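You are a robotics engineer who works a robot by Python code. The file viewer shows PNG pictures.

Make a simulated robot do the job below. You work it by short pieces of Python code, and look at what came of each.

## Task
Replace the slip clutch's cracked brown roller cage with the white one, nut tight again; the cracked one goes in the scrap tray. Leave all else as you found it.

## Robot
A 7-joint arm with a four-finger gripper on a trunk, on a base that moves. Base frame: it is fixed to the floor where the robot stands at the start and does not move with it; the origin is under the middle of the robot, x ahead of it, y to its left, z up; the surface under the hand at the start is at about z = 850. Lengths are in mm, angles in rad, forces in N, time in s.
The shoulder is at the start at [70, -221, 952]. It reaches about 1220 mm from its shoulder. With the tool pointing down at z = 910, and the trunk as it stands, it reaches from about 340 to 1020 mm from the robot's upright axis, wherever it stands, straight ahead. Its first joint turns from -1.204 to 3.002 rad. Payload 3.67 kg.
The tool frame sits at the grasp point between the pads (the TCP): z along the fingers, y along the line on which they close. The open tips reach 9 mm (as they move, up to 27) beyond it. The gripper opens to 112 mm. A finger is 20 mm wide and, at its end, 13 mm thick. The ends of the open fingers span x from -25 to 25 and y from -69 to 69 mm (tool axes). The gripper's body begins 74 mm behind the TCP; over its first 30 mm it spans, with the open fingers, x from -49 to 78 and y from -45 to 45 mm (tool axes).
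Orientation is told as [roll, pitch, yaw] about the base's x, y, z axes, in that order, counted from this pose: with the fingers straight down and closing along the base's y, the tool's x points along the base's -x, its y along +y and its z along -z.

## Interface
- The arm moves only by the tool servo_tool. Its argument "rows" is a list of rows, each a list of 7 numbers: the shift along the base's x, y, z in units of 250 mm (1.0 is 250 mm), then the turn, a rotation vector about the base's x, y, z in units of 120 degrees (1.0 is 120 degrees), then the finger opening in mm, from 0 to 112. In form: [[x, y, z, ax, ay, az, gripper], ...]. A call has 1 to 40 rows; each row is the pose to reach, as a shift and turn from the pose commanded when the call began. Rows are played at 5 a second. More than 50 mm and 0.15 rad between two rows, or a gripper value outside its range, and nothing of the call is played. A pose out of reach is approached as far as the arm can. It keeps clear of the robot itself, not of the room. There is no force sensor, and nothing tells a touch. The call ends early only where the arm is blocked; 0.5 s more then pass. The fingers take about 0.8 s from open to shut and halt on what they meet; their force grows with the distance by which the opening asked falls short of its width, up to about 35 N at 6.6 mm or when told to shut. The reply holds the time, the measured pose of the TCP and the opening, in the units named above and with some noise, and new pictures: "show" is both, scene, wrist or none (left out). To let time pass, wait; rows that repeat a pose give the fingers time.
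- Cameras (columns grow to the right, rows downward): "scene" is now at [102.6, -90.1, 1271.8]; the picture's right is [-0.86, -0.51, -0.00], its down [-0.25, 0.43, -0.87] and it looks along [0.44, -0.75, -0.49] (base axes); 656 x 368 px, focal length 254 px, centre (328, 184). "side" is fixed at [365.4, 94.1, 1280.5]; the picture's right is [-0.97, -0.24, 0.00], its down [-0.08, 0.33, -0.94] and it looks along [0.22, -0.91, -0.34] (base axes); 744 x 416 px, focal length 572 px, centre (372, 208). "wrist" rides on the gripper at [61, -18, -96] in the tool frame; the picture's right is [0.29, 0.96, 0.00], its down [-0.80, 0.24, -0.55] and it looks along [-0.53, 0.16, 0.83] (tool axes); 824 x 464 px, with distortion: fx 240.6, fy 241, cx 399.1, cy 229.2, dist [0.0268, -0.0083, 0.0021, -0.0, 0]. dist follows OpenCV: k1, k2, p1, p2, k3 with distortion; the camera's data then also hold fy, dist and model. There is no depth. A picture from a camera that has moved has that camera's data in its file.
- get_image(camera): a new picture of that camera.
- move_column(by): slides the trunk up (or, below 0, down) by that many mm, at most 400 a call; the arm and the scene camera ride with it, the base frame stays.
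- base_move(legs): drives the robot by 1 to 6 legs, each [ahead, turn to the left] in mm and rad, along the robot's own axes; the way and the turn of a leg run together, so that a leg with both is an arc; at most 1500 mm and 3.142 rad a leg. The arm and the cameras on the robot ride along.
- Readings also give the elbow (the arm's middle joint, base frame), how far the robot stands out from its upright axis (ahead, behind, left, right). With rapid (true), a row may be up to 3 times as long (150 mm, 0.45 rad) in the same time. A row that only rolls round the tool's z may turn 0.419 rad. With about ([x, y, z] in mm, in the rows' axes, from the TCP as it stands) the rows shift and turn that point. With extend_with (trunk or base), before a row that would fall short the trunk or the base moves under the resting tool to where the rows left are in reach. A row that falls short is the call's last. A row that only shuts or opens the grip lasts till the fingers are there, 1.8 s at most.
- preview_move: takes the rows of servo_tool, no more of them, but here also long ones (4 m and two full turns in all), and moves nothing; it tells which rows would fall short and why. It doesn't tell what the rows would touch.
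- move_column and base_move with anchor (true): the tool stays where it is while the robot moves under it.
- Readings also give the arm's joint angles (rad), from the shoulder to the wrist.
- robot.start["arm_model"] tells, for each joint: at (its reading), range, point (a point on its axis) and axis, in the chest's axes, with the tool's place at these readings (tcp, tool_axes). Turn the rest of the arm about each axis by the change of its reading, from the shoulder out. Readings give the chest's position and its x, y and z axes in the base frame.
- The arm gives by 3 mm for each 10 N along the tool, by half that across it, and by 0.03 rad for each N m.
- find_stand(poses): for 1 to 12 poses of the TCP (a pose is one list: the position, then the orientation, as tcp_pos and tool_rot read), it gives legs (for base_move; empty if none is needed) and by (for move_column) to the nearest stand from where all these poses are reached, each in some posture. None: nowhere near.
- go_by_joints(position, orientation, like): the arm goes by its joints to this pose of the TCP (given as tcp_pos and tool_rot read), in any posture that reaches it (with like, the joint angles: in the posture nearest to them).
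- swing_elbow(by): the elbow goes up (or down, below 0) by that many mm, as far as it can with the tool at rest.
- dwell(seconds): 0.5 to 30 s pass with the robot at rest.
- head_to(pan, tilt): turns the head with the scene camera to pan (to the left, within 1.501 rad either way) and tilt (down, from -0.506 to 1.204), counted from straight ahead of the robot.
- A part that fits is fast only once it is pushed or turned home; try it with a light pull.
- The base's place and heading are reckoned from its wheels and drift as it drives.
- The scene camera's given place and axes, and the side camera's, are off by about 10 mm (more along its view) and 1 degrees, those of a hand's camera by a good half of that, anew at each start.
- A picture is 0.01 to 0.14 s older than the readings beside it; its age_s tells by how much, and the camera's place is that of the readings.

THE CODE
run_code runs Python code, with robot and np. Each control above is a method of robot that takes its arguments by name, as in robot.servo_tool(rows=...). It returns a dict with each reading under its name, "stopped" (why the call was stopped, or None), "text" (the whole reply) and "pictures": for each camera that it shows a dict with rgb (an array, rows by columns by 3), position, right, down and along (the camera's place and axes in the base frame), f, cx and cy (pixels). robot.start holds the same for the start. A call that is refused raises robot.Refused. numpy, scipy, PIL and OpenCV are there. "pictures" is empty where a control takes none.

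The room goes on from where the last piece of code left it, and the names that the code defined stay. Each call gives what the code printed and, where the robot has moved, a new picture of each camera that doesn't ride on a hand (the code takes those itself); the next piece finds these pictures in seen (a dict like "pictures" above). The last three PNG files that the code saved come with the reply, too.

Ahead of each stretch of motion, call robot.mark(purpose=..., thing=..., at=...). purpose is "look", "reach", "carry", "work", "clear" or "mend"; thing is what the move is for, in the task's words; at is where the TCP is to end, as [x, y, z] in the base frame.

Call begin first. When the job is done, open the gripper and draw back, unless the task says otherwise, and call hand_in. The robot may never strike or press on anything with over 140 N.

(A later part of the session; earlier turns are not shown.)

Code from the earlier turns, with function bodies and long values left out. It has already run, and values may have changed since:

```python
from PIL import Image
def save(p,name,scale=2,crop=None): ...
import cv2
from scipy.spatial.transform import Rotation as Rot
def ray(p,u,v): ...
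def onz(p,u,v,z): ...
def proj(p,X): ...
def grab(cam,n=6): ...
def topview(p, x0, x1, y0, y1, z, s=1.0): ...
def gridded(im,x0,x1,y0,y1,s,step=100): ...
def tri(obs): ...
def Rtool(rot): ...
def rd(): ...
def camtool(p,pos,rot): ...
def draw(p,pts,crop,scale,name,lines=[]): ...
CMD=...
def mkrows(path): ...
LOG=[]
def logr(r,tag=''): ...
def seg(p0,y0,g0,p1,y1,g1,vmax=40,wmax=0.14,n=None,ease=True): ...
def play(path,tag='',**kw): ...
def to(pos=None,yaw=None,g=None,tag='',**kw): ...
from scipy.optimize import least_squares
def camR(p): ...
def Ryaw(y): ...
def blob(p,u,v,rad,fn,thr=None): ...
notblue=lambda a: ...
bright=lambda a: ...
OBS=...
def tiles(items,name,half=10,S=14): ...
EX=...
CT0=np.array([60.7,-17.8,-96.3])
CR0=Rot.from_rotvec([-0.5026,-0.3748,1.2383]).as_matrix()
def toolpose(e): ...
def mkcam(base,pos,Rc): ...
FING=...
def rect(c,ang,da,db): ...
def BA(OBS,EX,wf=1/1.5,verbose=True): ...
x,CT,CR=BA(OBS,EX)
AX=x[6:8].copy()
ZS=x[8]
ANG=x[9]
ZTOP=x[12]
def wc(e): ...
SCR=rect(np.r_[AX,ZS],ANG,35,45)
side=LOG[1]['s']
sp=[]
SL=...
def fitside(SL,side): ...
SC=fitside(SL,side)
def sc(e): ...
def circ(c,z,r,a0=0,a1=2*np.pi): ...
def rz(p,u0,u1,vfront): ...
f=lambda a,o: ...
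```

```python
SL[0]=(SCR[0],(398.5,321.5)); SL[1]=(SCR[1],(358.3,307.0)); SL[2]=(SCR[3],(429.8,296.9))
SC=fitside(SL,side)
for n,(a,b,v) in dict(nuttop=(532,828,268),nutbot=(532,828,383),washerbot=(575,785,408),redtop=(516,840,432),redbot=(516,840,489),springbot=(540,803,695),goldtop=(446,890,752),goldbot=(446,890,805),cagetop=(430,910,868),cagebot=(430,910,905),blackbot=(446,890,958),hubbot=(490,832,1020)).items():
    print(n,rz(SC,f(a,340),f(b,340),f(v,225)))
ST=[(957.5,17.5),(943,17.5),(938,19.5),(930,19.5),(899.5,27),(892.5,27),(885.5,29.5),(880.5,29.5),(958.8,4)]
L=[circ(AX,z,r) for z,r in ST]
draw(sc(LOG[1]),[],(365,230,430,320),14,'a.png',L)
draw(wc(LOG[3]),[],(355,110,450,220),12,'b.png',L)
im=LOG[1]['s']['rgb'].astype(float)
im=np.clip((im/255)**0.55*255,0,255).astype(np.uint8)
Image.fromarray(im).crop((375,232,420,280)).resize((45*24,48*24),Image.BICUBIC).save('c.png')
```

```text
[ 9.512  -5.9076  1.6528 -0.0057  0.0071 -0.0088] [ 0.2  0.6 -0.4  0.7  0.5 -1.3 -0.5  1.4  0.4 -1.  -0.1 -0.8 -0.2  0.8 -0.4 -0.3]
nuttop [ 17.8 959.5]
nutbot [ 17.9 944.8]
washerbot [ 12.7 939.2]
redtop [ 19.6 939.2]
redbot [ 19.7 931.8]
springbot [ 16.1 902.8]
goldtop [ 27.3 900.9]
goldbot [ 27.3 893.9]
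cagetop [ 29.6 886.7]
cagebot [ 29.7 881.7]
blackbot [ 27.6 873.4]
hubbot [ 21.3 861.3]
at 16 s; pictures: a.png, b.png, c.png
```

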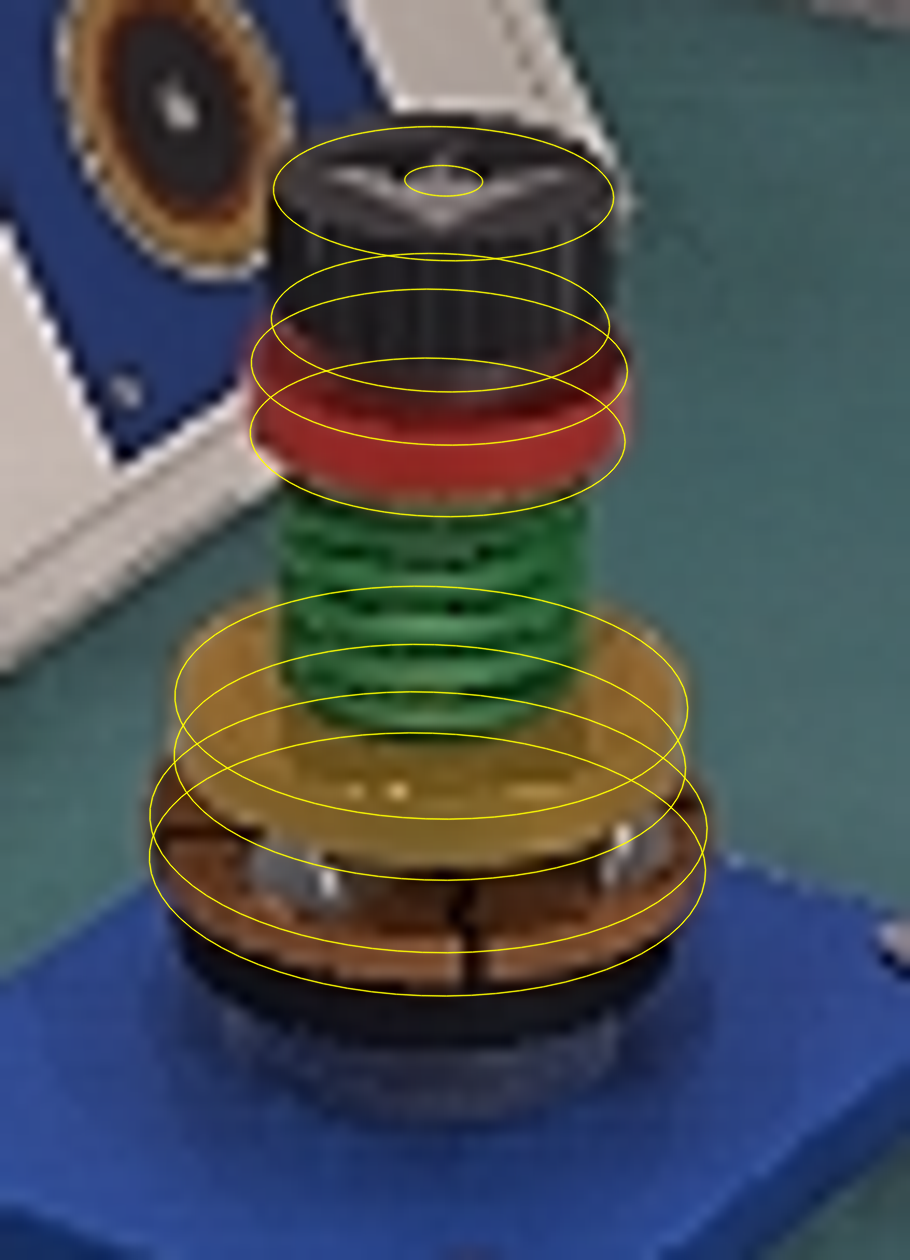

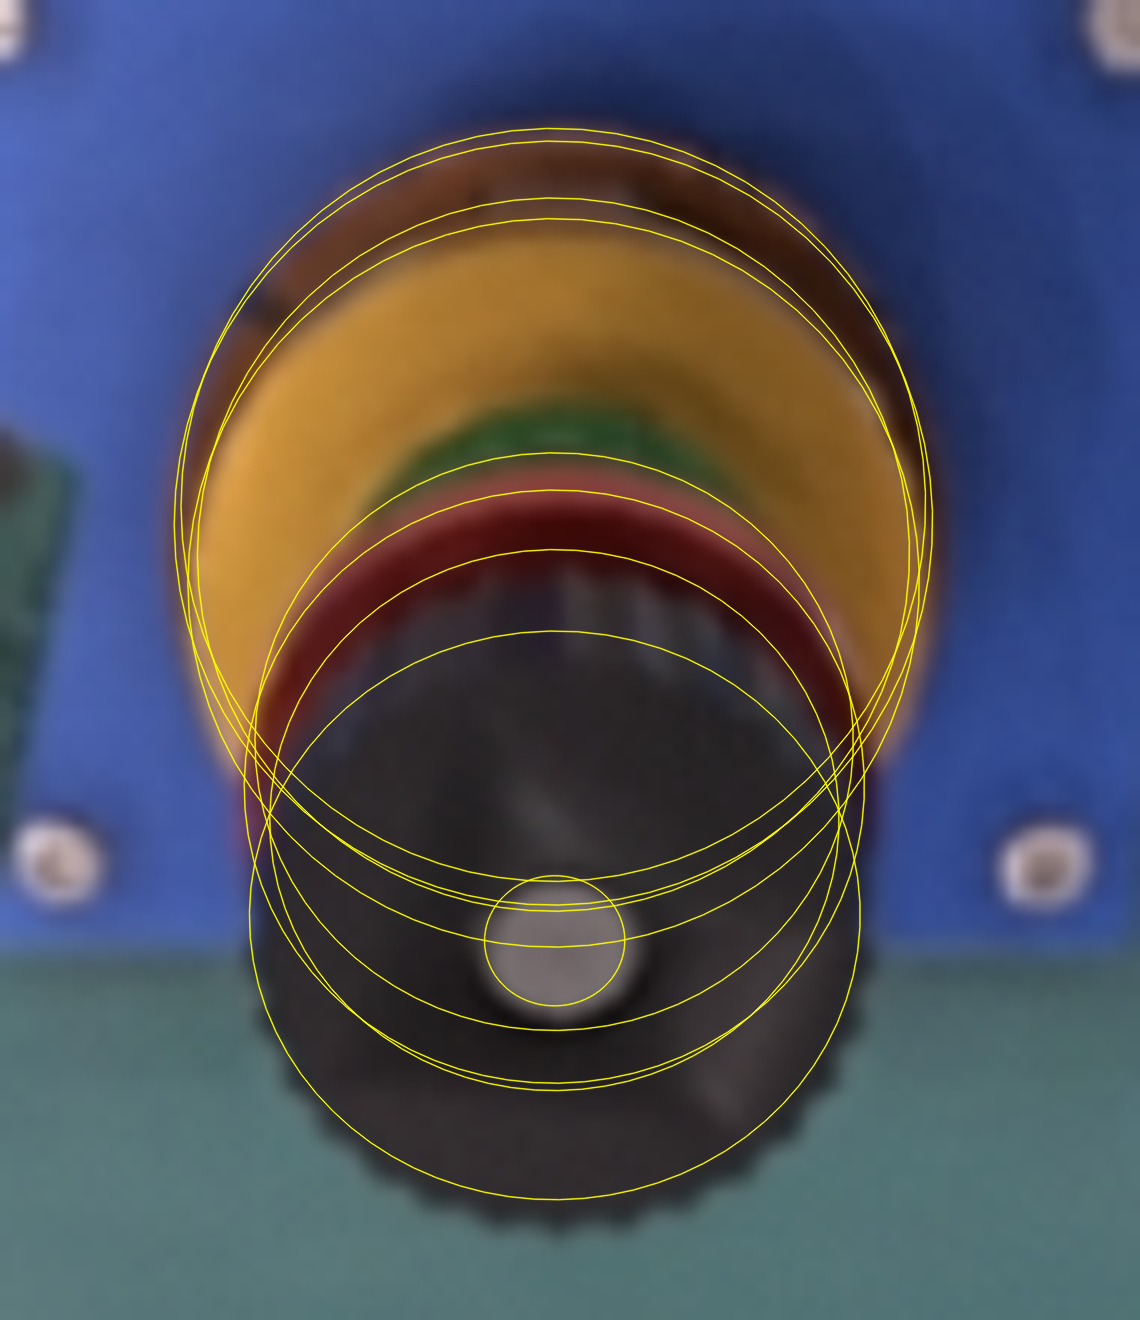

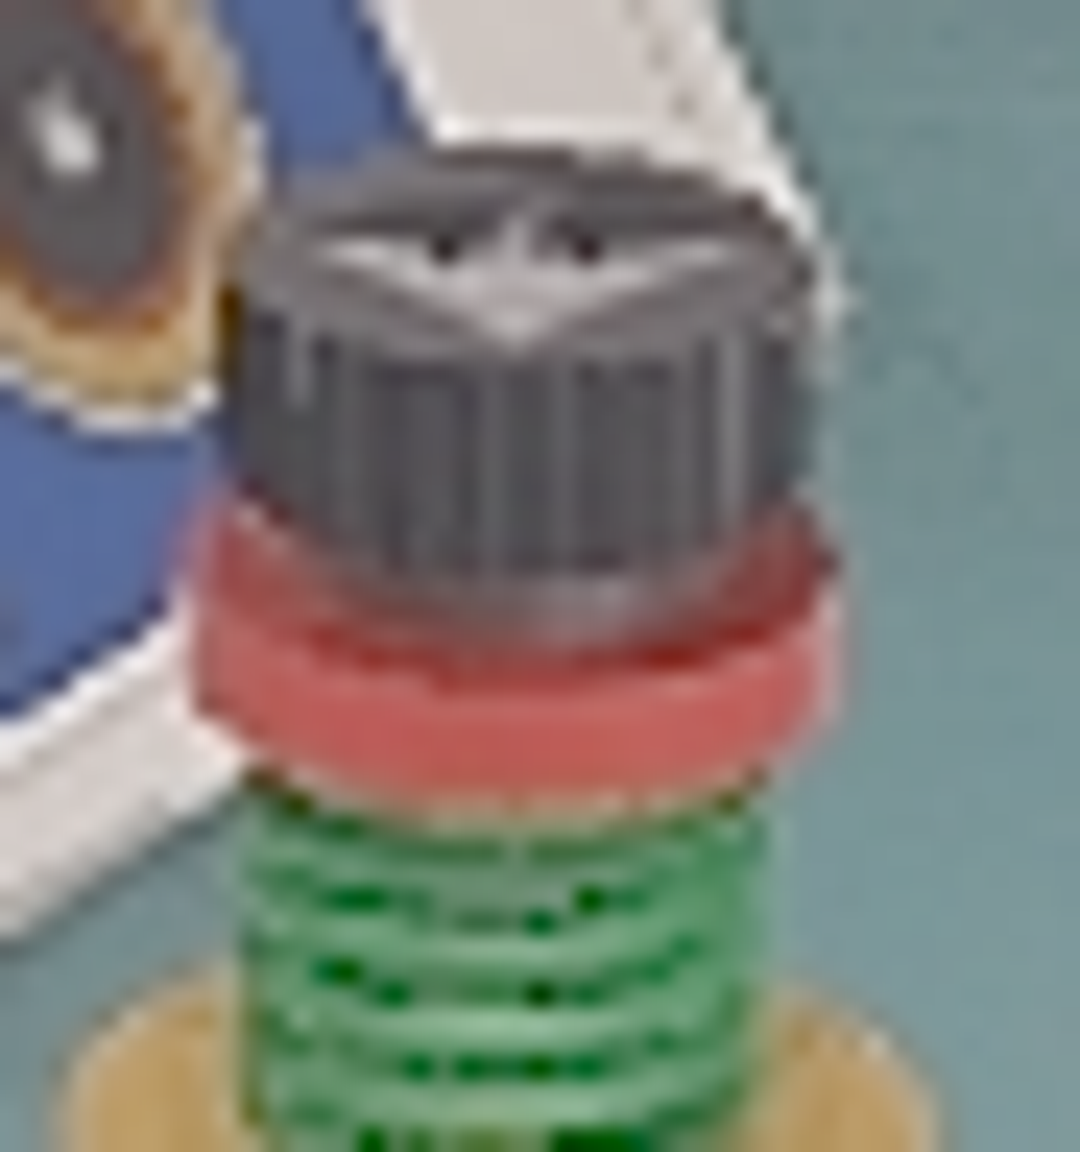

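```python
PT=mkcam(LOG[0]['w'],CT,CR)
def onplane(p,u,v,ax,val):
    d=ray(p,u,v); o=np.array(p['position']); return o+d*(val-o[ax])/d[ax]
it=[(LOG[1]['w'],(489.3,189.3)),(LOG[1]['w'],(471.3,217.8)),(LOG[1]['w'],(463.5,232)),(LOG[1]['w'],(450.5,257)),(LOG[1]['w'],(336,143.8)),
(LOG[2]['w'],(477.3,183.8)),(LOG[2]['w'],(459.3,212.5)),(LOG[2]['w'],(452.5,227.5)),(LOG[2]['w'],(440,250)),(LOG[2]['w'],(351.5,147)),
(LOG[3]['w'],(466.5,180)),(LOG[3]['w'],(451.2,209.5)),(LOG[3]['w'],(443.5,224)),(LOG[3]['w'],(432.3,247.5)),(LOG[3]['w'],(361,148.7))]
tiles(it,'a.png')
for (p,uv),xx in zip(it,[25,5,-5,-25,25]*3): print(uv,np.round(onplane(PT,*uv,0,xx),1))
for X,uv in FING: print(np.round(onplane(PT,*uv,0,X[0]),1),np.round(onplane(PT,*uv,1,X[1]),1))
```

```text
(489.3, 189.3) [25.  40.1 18.9]
(471.3, 217.8) [ 5.  40.5 22.1]
(463.5, 232) [-5.  40.1 21.4]
(450.5, 257) [-25.   40.3  21.1]
(336, 143.8) [ 25.  -40.1  18.9]
(477.3, 183.8) [25.  34.2 22.1]
(459.3, 212.5) [ 5.  33.6 24.7]
(452.5, 227.5) [-5.  33.4 23.3]
(440, 250) [-25.   33.8  25.8]
(351.5, 147) [ 25.  -33.1  21. ]
(466.5, 180) [25.  28.2 23.1]
(451.2, 209.5) [ 5.  28.7 25.8]
(443.5, 224) [-5.  27.8 24.6]
(432.3, 247.5) [-25.   28.5  26.5]
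(361, 148.7) [ 25.  -28.7  22.8]
[ 25.  -55.8   8.1] [ 24.8 -56.    8.7]
[  5.  -56.3   9.5] [  5.4 -56.    8.7]
[ -5.  -56.1   8.8] [ -4.8 -56.    8.5]
[-25.  -55.9   8.5] [-25.3 -56.    8.9]
[25.  54.8  7.2] [24.4 56.   8.9]
[ 5.  55.8  9.1] [ 4.8 56.   9.4]
[-5.  55.9  9.5] [-5.1 56.   9.6]
[-25.   55.8   9.4] [-25.2  56.    9.7]
at 16 s; pictures: a.png
```

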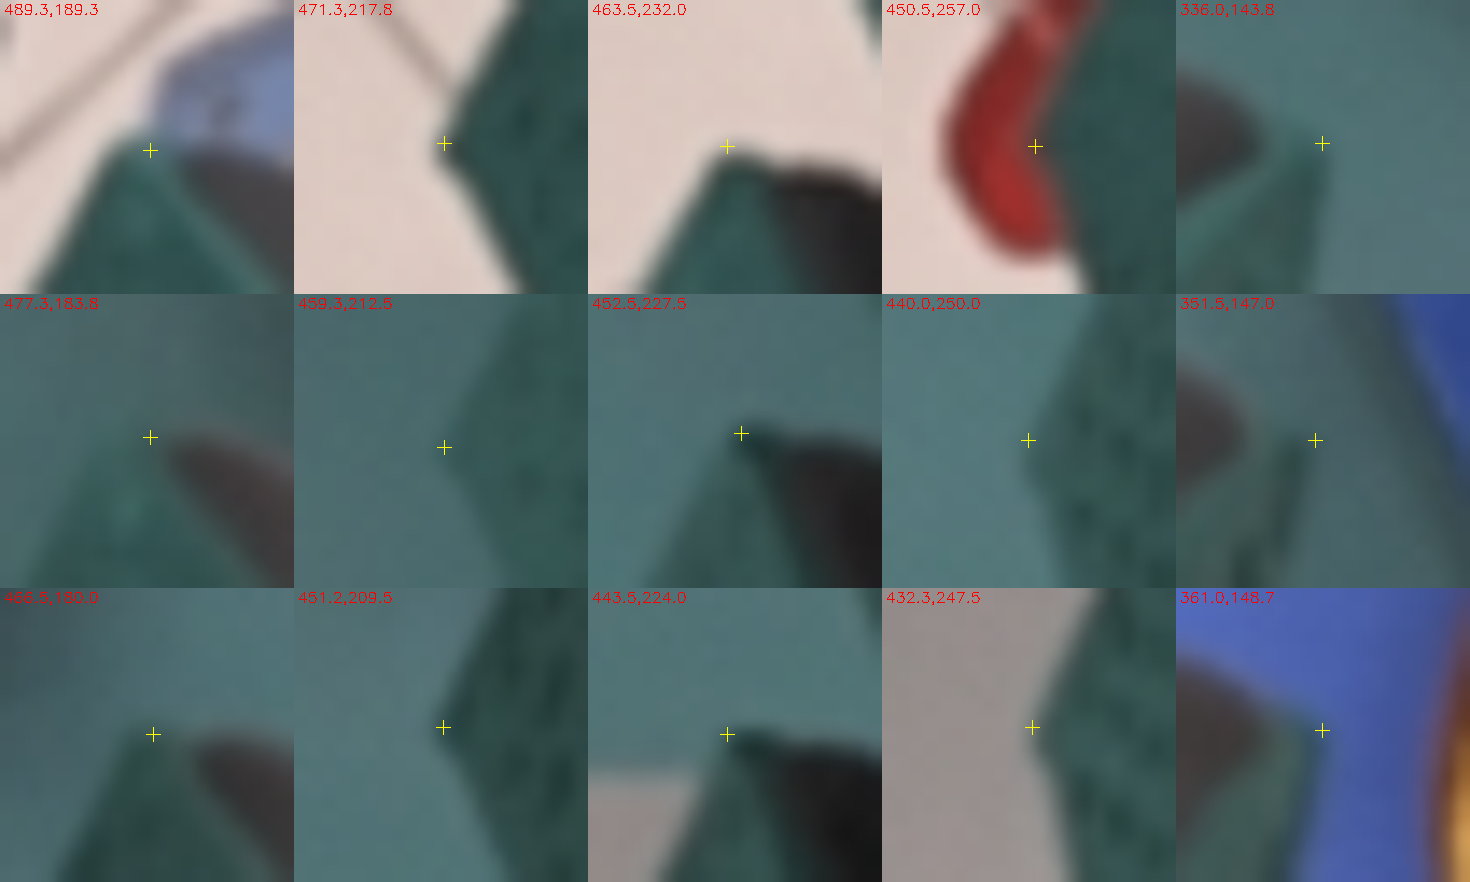

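```python
def tip(g): return 27-(55-np.sqrt(55**2-(g/2-15)**2))
OFF=np.array([0.8,-0.4,1.5])
def rep(e):
    T,R=toolpose(e); rv=Rot.from_matrix(R@Ryaw(e['yaw']).T).as_rotvec()
    print('   true',np.round(T,2),'dev',np.round(T-e['cmd']-OFF,2),'rot dev',np.round(rv,4))
    return T
_logr=logr
def logr(r,tag=''):
    e=_logr(r,tag); rep(e); return e
def A3(z,dx=0,dy=0): return np.array([AX[0]+dx,AX[1]+dy,z])-OFF
def views(e,L=[],wcrop=(320,120,500,300),scrop=(350,180,450,330),ws=6,ss=8,Ls=None):
    draw(wc(e),[],wcrop,ws,'a.png',L); draw(sc(e),[],scrop,ss,'b.png',L if Ls is None else Ls)
robot.mark(purpose='reach',thing='nut',at=[513,-659,974])
e=to(A3(974),-4.3,50,'at nut')
views(e,[circ(AX,960.5,18),circ(AX,958.8,4.5)],wcrop=(320,130,500,330),Ls=[])
```

```text
4 at nut t 17.9 stop None cmd [ 512.3 -658.3  972.5] -4.3 pos [ 512.4 -659.4  974.4] [0.001 0.001 1.983] g 49.9 q [ 2.398 -0.264 -0.691  2.192  1.035 -0.738  2.58 ]
   true [ 513.13 -660.    974.25] dev [-0.02 -1.33  0.25] rot dev [-0.0008  0.0022  0.0025]
at 18 s; pictures: scene, side, a.png, b.png
```

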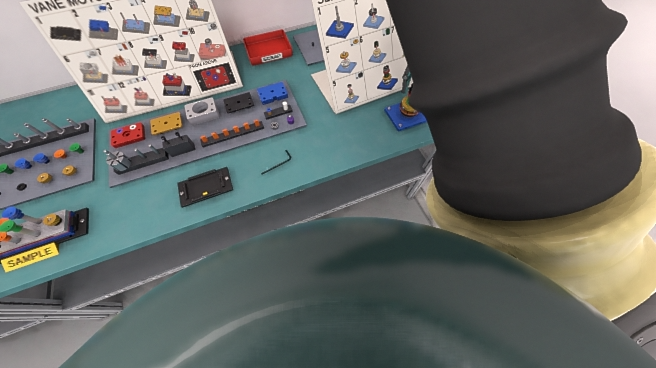

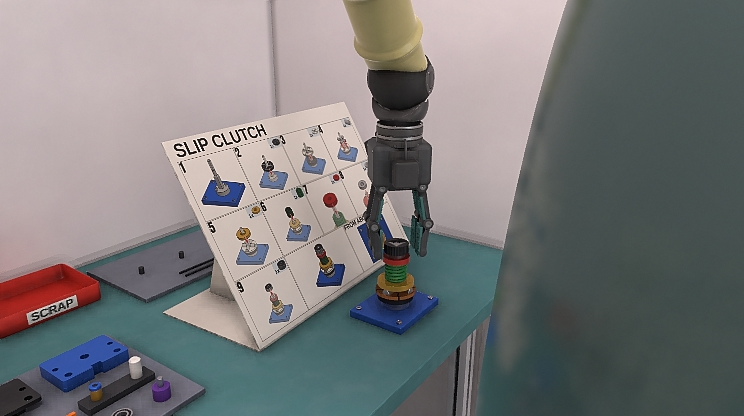

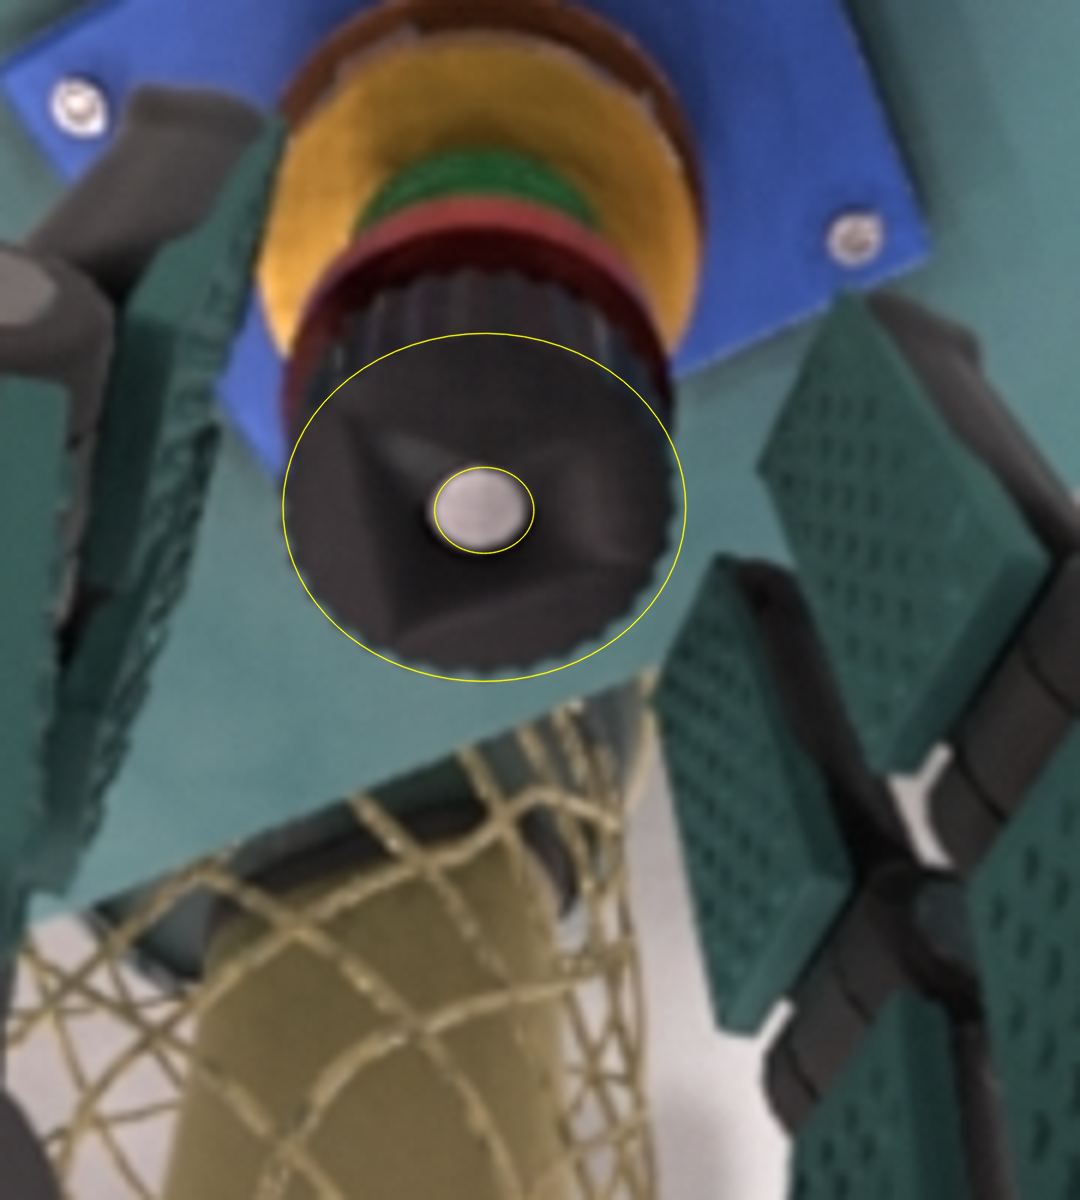

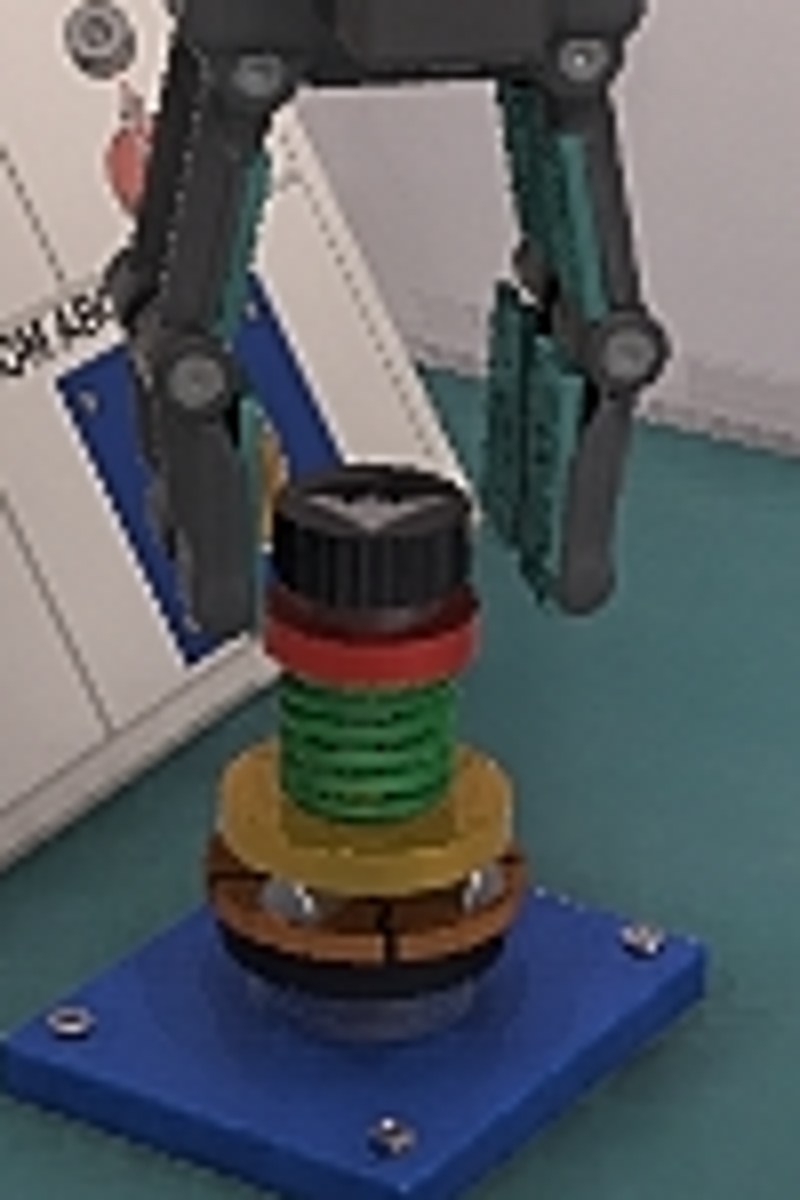

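```python
def shaft_in_tool(e,z=None,guess=None):
    p=wc(e); z=ZTOP if z is None else z
    uv=proj(p,np.r_[AX,z]) if guess is None else guess
    d=np.linalg.norm(np.r_[AX,z]-p['position'])
    c,r_=blob(e['w'],uv[0],uv[1],7.5*240/d,bright)
    X=onz(p,c[0],c[1],z); T,R=toolpose(e)
    print('   shaft px',np.round(c,2),'r',round(r_*d/240,2),'world',np.round(X,2),'tool->shaft (base axes)',np.round(X-T,2))
    return X-T
d=shaft_in_tool(e)
robot.mark(purpose='work',thing='nut: unscrew',at=[513,-659,976])
p=CMD['pos']+np.array([d[0],d[1],0])*0.7
e=play([(p,-4.3,40),(p,-4.3,0)],'grip nut'); shaft_in_tool(e)
```

```text
shaft px [399.06 214.17] r 3.87 world [ 513.84 -658.52  958.8 ] tool->shaft (base axes) [  0.71   1.48 -15.45]
5 grip nut t 18.5 stop None cmd [ 512.8 -657.2  972.5] -4.3 pos [ 512.6 -657.9  974.2] [0.003 0.003 1.983] g 34.4 q [ 2.4   -0.267 -0.689  2.194  1.035 -0.738  2.581]
   true [ 513.95 -659.78  976.38] dev [ 0.31 -2.14  2.38] rot dev [-0.0039 -0.0009  0.0019]
   shaft px [401.29 213.01] r 3.93 world [ 513.46 -658.77  958.8 ] tool->shaft (base axes) [ -0.49   1.01 -17.57]
at 19 s; pictures: scene, side
```

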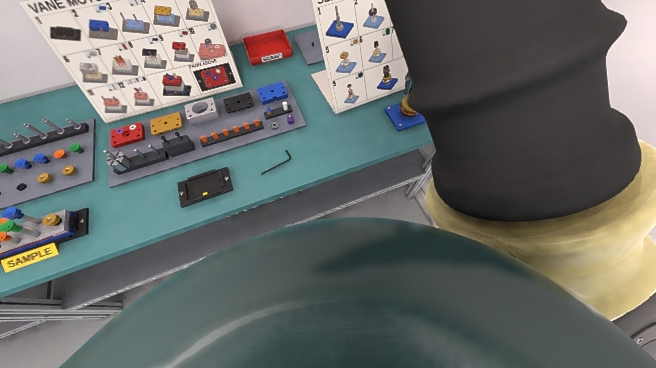

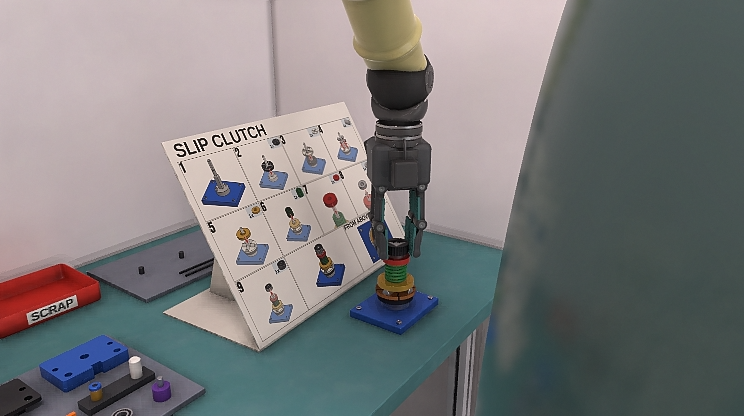

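```python
def roll(y1,dz=0,g=None,step=0.36):
    y0=CMD['yaw']; n=int(np.ceil(abs(y1-y0)/step))+1
    g=CMD['g'] if g is None else g
    return seg(CMD['pos'],y0,g,CMD['pos']+[0,0,dz],y1,g,n=n)
try:
    e=play(roll(-1.5,1.0),'unscrew 1a')
except robot.Refused as ex: print('refused',ex)
shaft_in_tool(e)
views(e,[],wcrop=(320,100,500,300))
```

```text
6 unscrew 1a t 20.7 stop None cmd [ 512.8 -657.2  973.5] -1.5 pos [ 513.9 -658.   975.5] [ 0.002 -0.003 -1.497] g 33.9 q [ 2.662  0.192 -0.354  2.194  0.    -0.429  0.693]
   true [ 513.34 -658.33  975.76] dev [-0.31 -0.7   0.76] rot dev [-0.0031 -0.0035  0.0026]
   shaft px [401.2  212.49] r 3.9 world [ 513.22 -658.96  958.8 ] tool->shaft (base axes) [ -0.12  -0.63 -16.96]
at 21 s; pictures: scene, side, a.png, b.png
```

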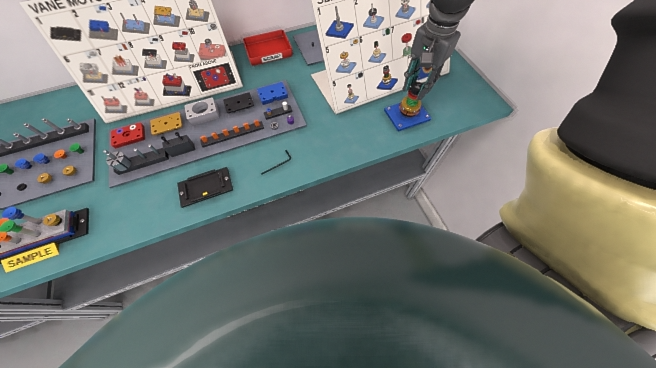

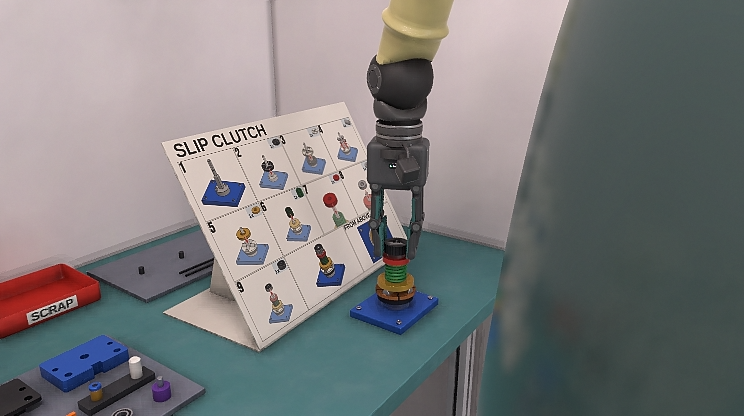

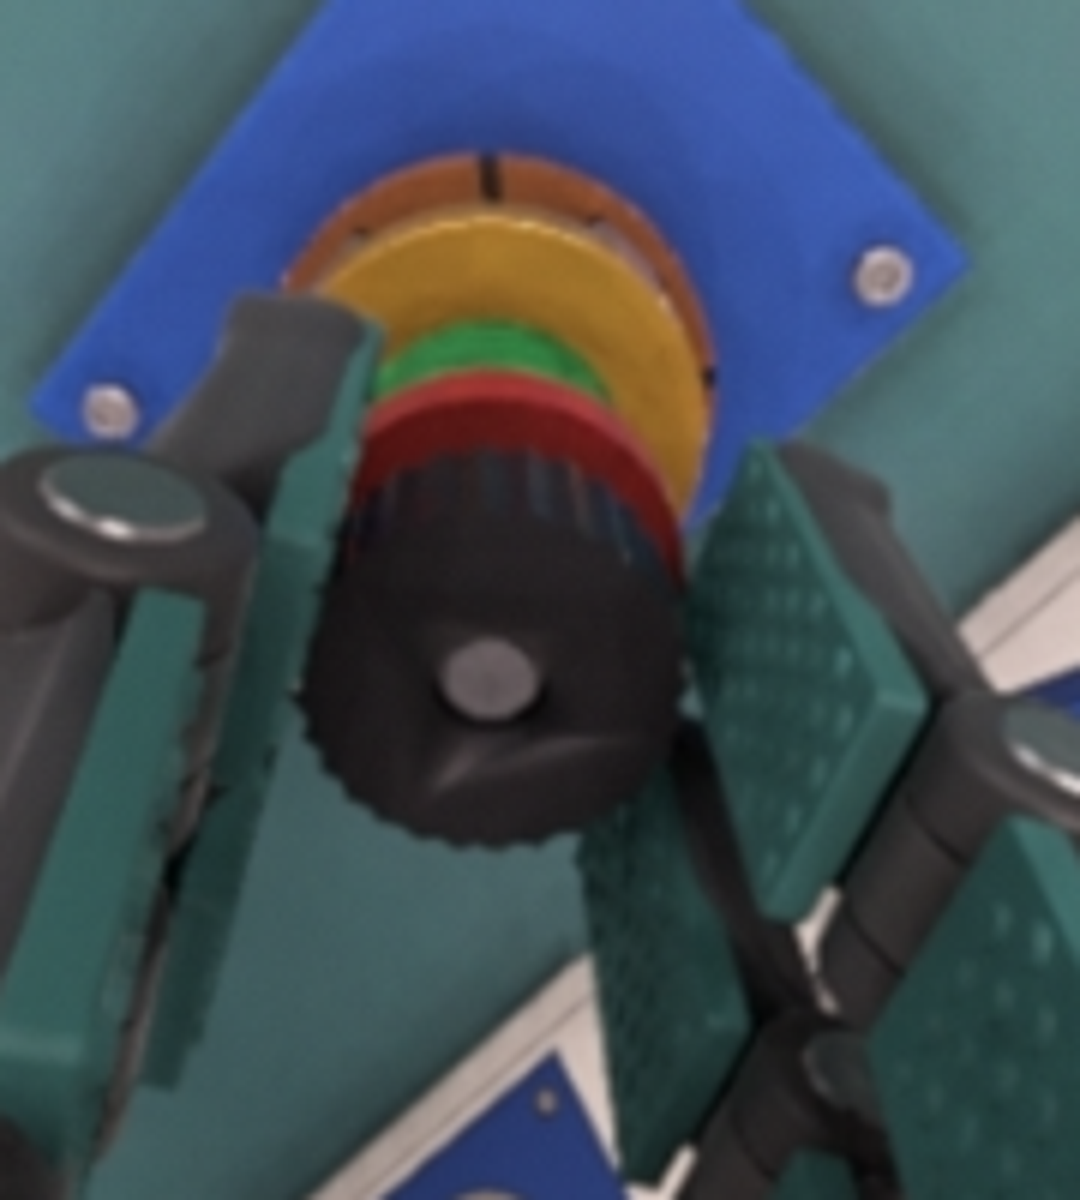

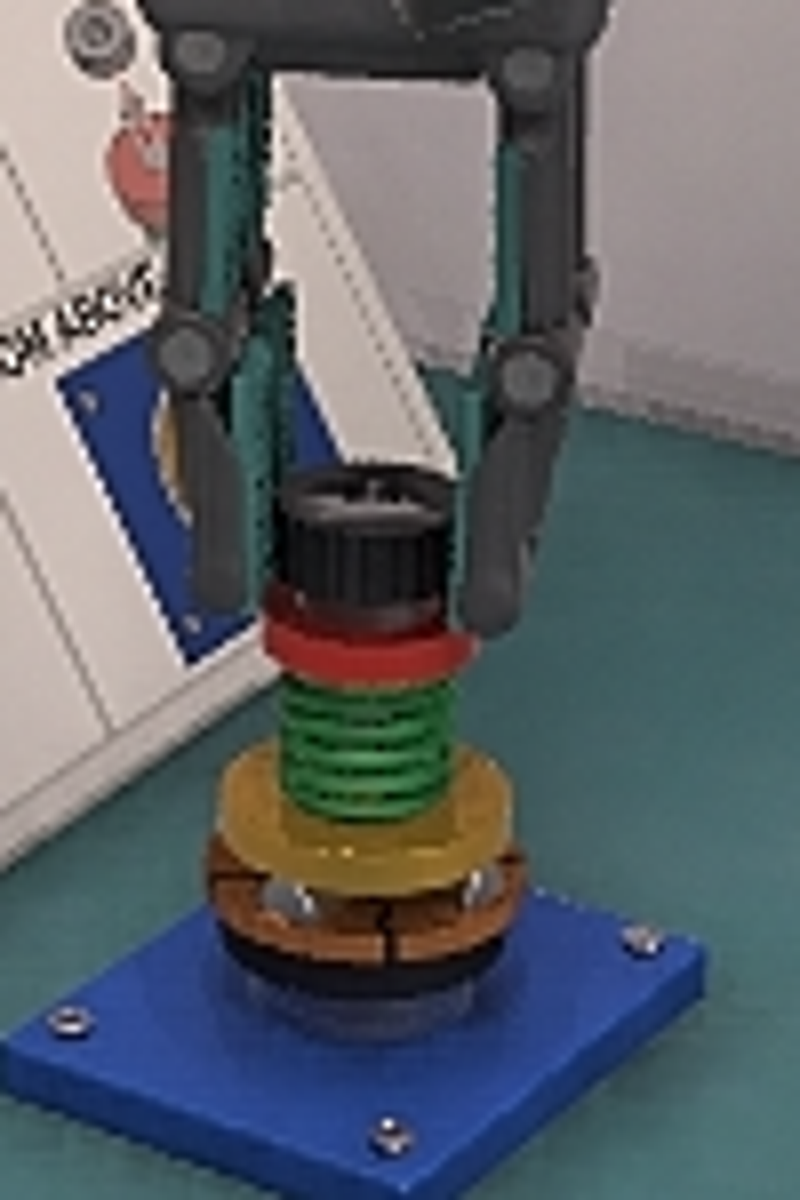

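```python
e=play(roll(2.0,0.8),'unscrew 1b'); shaft_in_tool(e)
def strip(idx,cam,crop,S,name,gamma=0.6):
    ims=[]
    for i in idx:
        a=LOG[i][cam]['rgb']; a=np.clip((a/255.)**gamma*255,0,255).astype(np.uint8)
        im=np.array(Image.fromarray(a).crop(crop).resize(((crop[2]-crop[0])*S,(crop[3]-crop[1])*S),Image.BICUBIC))
        cv2.putText(im,str(i%len(LOG)),(3,16),0,.6,(255,255,0),1); ims.append(im)
    Image.fromarray(np.hstack(ims)).save(name)
strip([5,6,7],'w',(355,150,450,250),6,'a.png'); strip([1,5,6,7],'s',(375,225,420,285),9,'b.png')
```

```text
7 unscrew 1b t 23.3 stop None cmd [ 512.8 -657.2  974.3] 2.0 pos [ 514.4 -658.4  976.5] [0.    0.004 2.005] g 33.9 q [ 2.8    0.86   0.002  2.196 -1.176 -0.888 -1.796]
   true [ 513.75 -659.14  974.08] dev [ 0.11 -1.5  -1.72] rot dev [-0.0065 -0.0003  0.0048]
   shaft px [401.2  211.92] r 3.82 world [ 514.6  -659.61  958.8 ] tool->shaft (base axes) [  0.85  -0.47 -15.28]
at 23 s; pictures: scene, side, a.png, b.png
```

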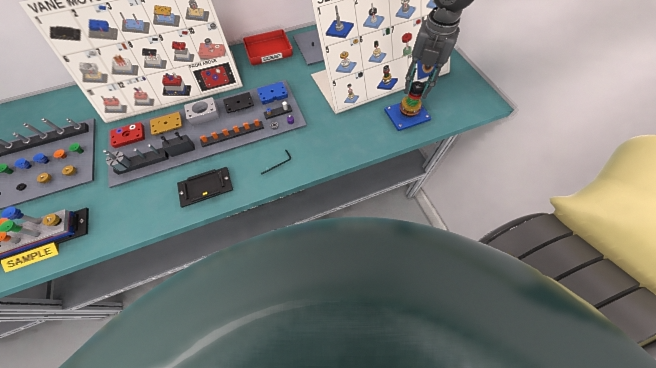

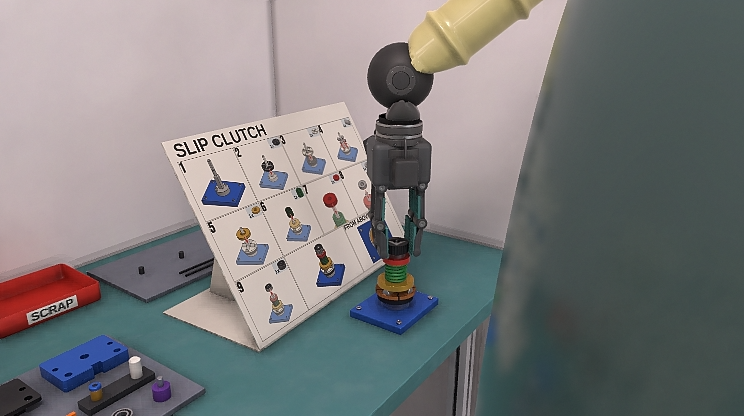

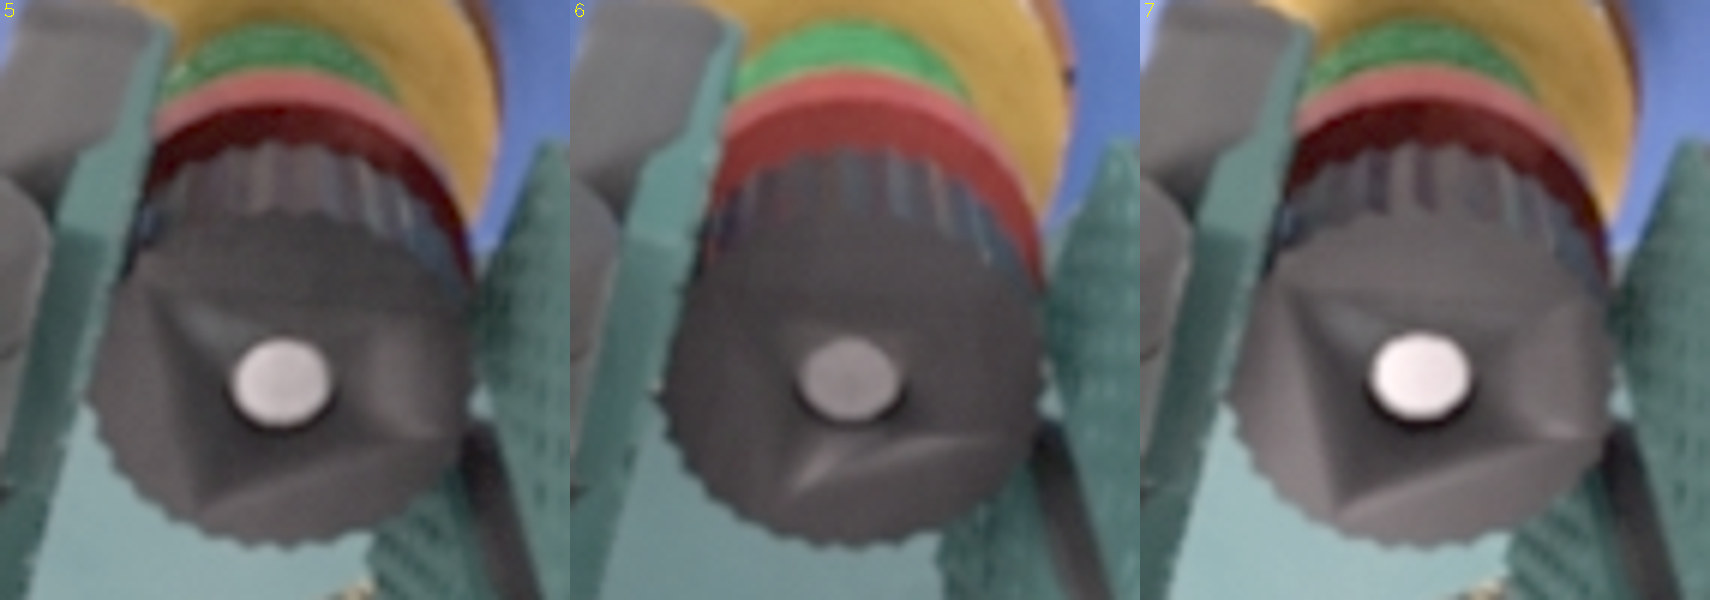

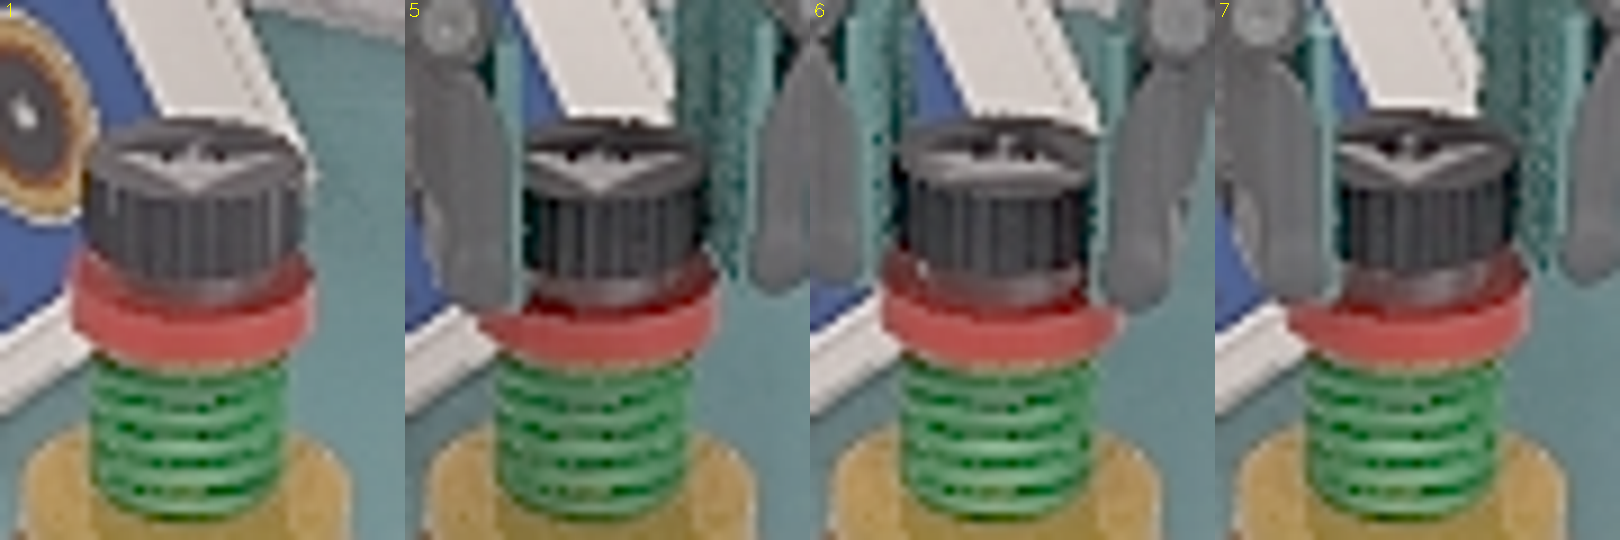

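```python
AM=robot.start['arm_model']
CH=dict(p=np.array([173.5,-50.5,1183.]),R=Rot.from_euler('z',-0.404).as_matrix())
def fk(q):
    M=np.eye(4); pts=[]
    for i in range(7):
        a=np.array(AM['axis'][i]); a=a/np.linalg.norm(a); p=np.array(AM['point'][i])
        pts.append((M@np.r_[p,1])[:3])
        R=Rot.from_rotvec(a*(q[i]-AM['at'][i])).as_matrix(); T=np.eye(4); T[:3,:3]=R; T[:3,3]=p-R@p
        M=M@T
    pts.append((M@np.r_[AM['tcp'],1])[:3])
    return np.array(pts)@CH['R'].T+CH['p']
Aa=np.array([np.cos(ANG),np.sin(ANG),0]); Bb=np.array([-np.sin(ANG),np.cos(ANG),0])
def ab(P): P=np.asarray(P,float); return np.stack([P@Aa,P@Bb,P[...,2]],-1)
def W(a,b,z): return Aa*a+Bb*b+np.array([0,0,z])
for i in (4,5,6,7):
    P=fk(LOG[i]['q']); print(np.round(ab(P[[1,3,5]])).tolist(),np.round(P[-1],1))
print('wall corner',ab([296,-919,848]),'clutch',ab(np.r_[AX,0]),'board',ab([662.8,-504.2,855]),ab([531.8,-905,852]))
```

```text
[[243.0, -207.0, 1183.0], [611.0, -106.0, 1538.0], [717.0, -428.0, 1197.0]] [ 512.8 -660.   975.1]
[[243.0, -207.0, 1183.0], [610.0, -104.0, 1538.0], [717.0, -426.0, 1197.0]] [ 513.3 -658.3  975.6]
[[243.0, -207.0, 1183.0], [504.0, -327.0, 1618.0], [717.0, -426.0, 1198.0]] [ 513.6 -658.8  976.6]
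[[243.0, -207.0, 1183.0], [378.0, -606.0, 1491.0], [716.0, -426.0, 1199.0]] [ 513. -658.  978.]
wall corner [ 609.70666061 -748.62192595  848.        ] clutch [ 717.41603706 -427.1838202     0.        ] board [ 800.70623873 -228.89080204  855.        ] [ 824.30099011 -649.89546675  852.        ]
at 23 s; pictures: none, as the robot has not moved
```

```python
p2=wc(LOG[2]); print('wall foot',ab(onz(p2,5,312,0)),ab(onz(p2,250,218,0)))
Y0,Y1=-4.45,1.45
NUTXY=np.array([512.7,-657.7]); turned=6.3; PITCH=1.25
def unscrew(pull=2.0):
    global turned
    z=972.5+turned/2/np.pi*PITCH
    p=np.r_[NUTXY,z]
    path=[(CMD['pos'].copy(),CMD['yaw'],48)]
    n=int(np.ceil(abs(Y0-CMD['yaw'])/0.39))+1
    path+=seg(CMD['pos'],CMD['yaw'],48,p,Y0,48,n=n)
    path+=[(p,Y0,0)]
    n=int(np.ceil((Y1-Y0)/0.39))+1
    path+=seg(p,Y0,0,p+[0,0,(Y1-Y0)/2/np.pi*PITCH+pull],Y1,0,n=n)
    e=play(path,'unscrew'); turned+=Y1-Y0
    print('   turns',round(turned/2/np.pi,2),'elbow',np.round(ab(fk(e['q'])[3])),'fk',np.round(fk(e['q'])[-1],1))
    shaft_in_tool(e); return e
e=unscrew()
strip([5,7,-1],'w',(355,150,450,250),6,'a.png'); strip([1,5,7,-1],'s',(375,225,420,285),9,'b.png')
```

```text
wall foot [-2549.4821021   -727.88106466     0.        ] [-289.62803198 -721.36415686    0.        ]
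8 unscrew t 31.9 stop None cmd [ 512.7 -657.7  976.9] 1.45 pos [ 513.4 -656.2  976.1] [-0.002  0.003  1.454] g 33.5 q [ 2.796  0.77  -0.049  2.196 -1.098 -0.801 -1.299]
   true [ 515.03 -658.72  977.19] dev [ 1.53 -0.62 -1.23] rot dev [-0.002   0.0015  0.0028]
   turns 1.94 elbow [ 391. -575. 1521.] fk [ 513.  -657.6  977.8]
   shaft px [401.69 211.24] r 3.79 world [ 515.   -658.25  958.8 ] tool->shaft (base axes) [ -0.02   0.47 -18.39]
at 32 s; pictures: scene, side, a.png, b.png
```

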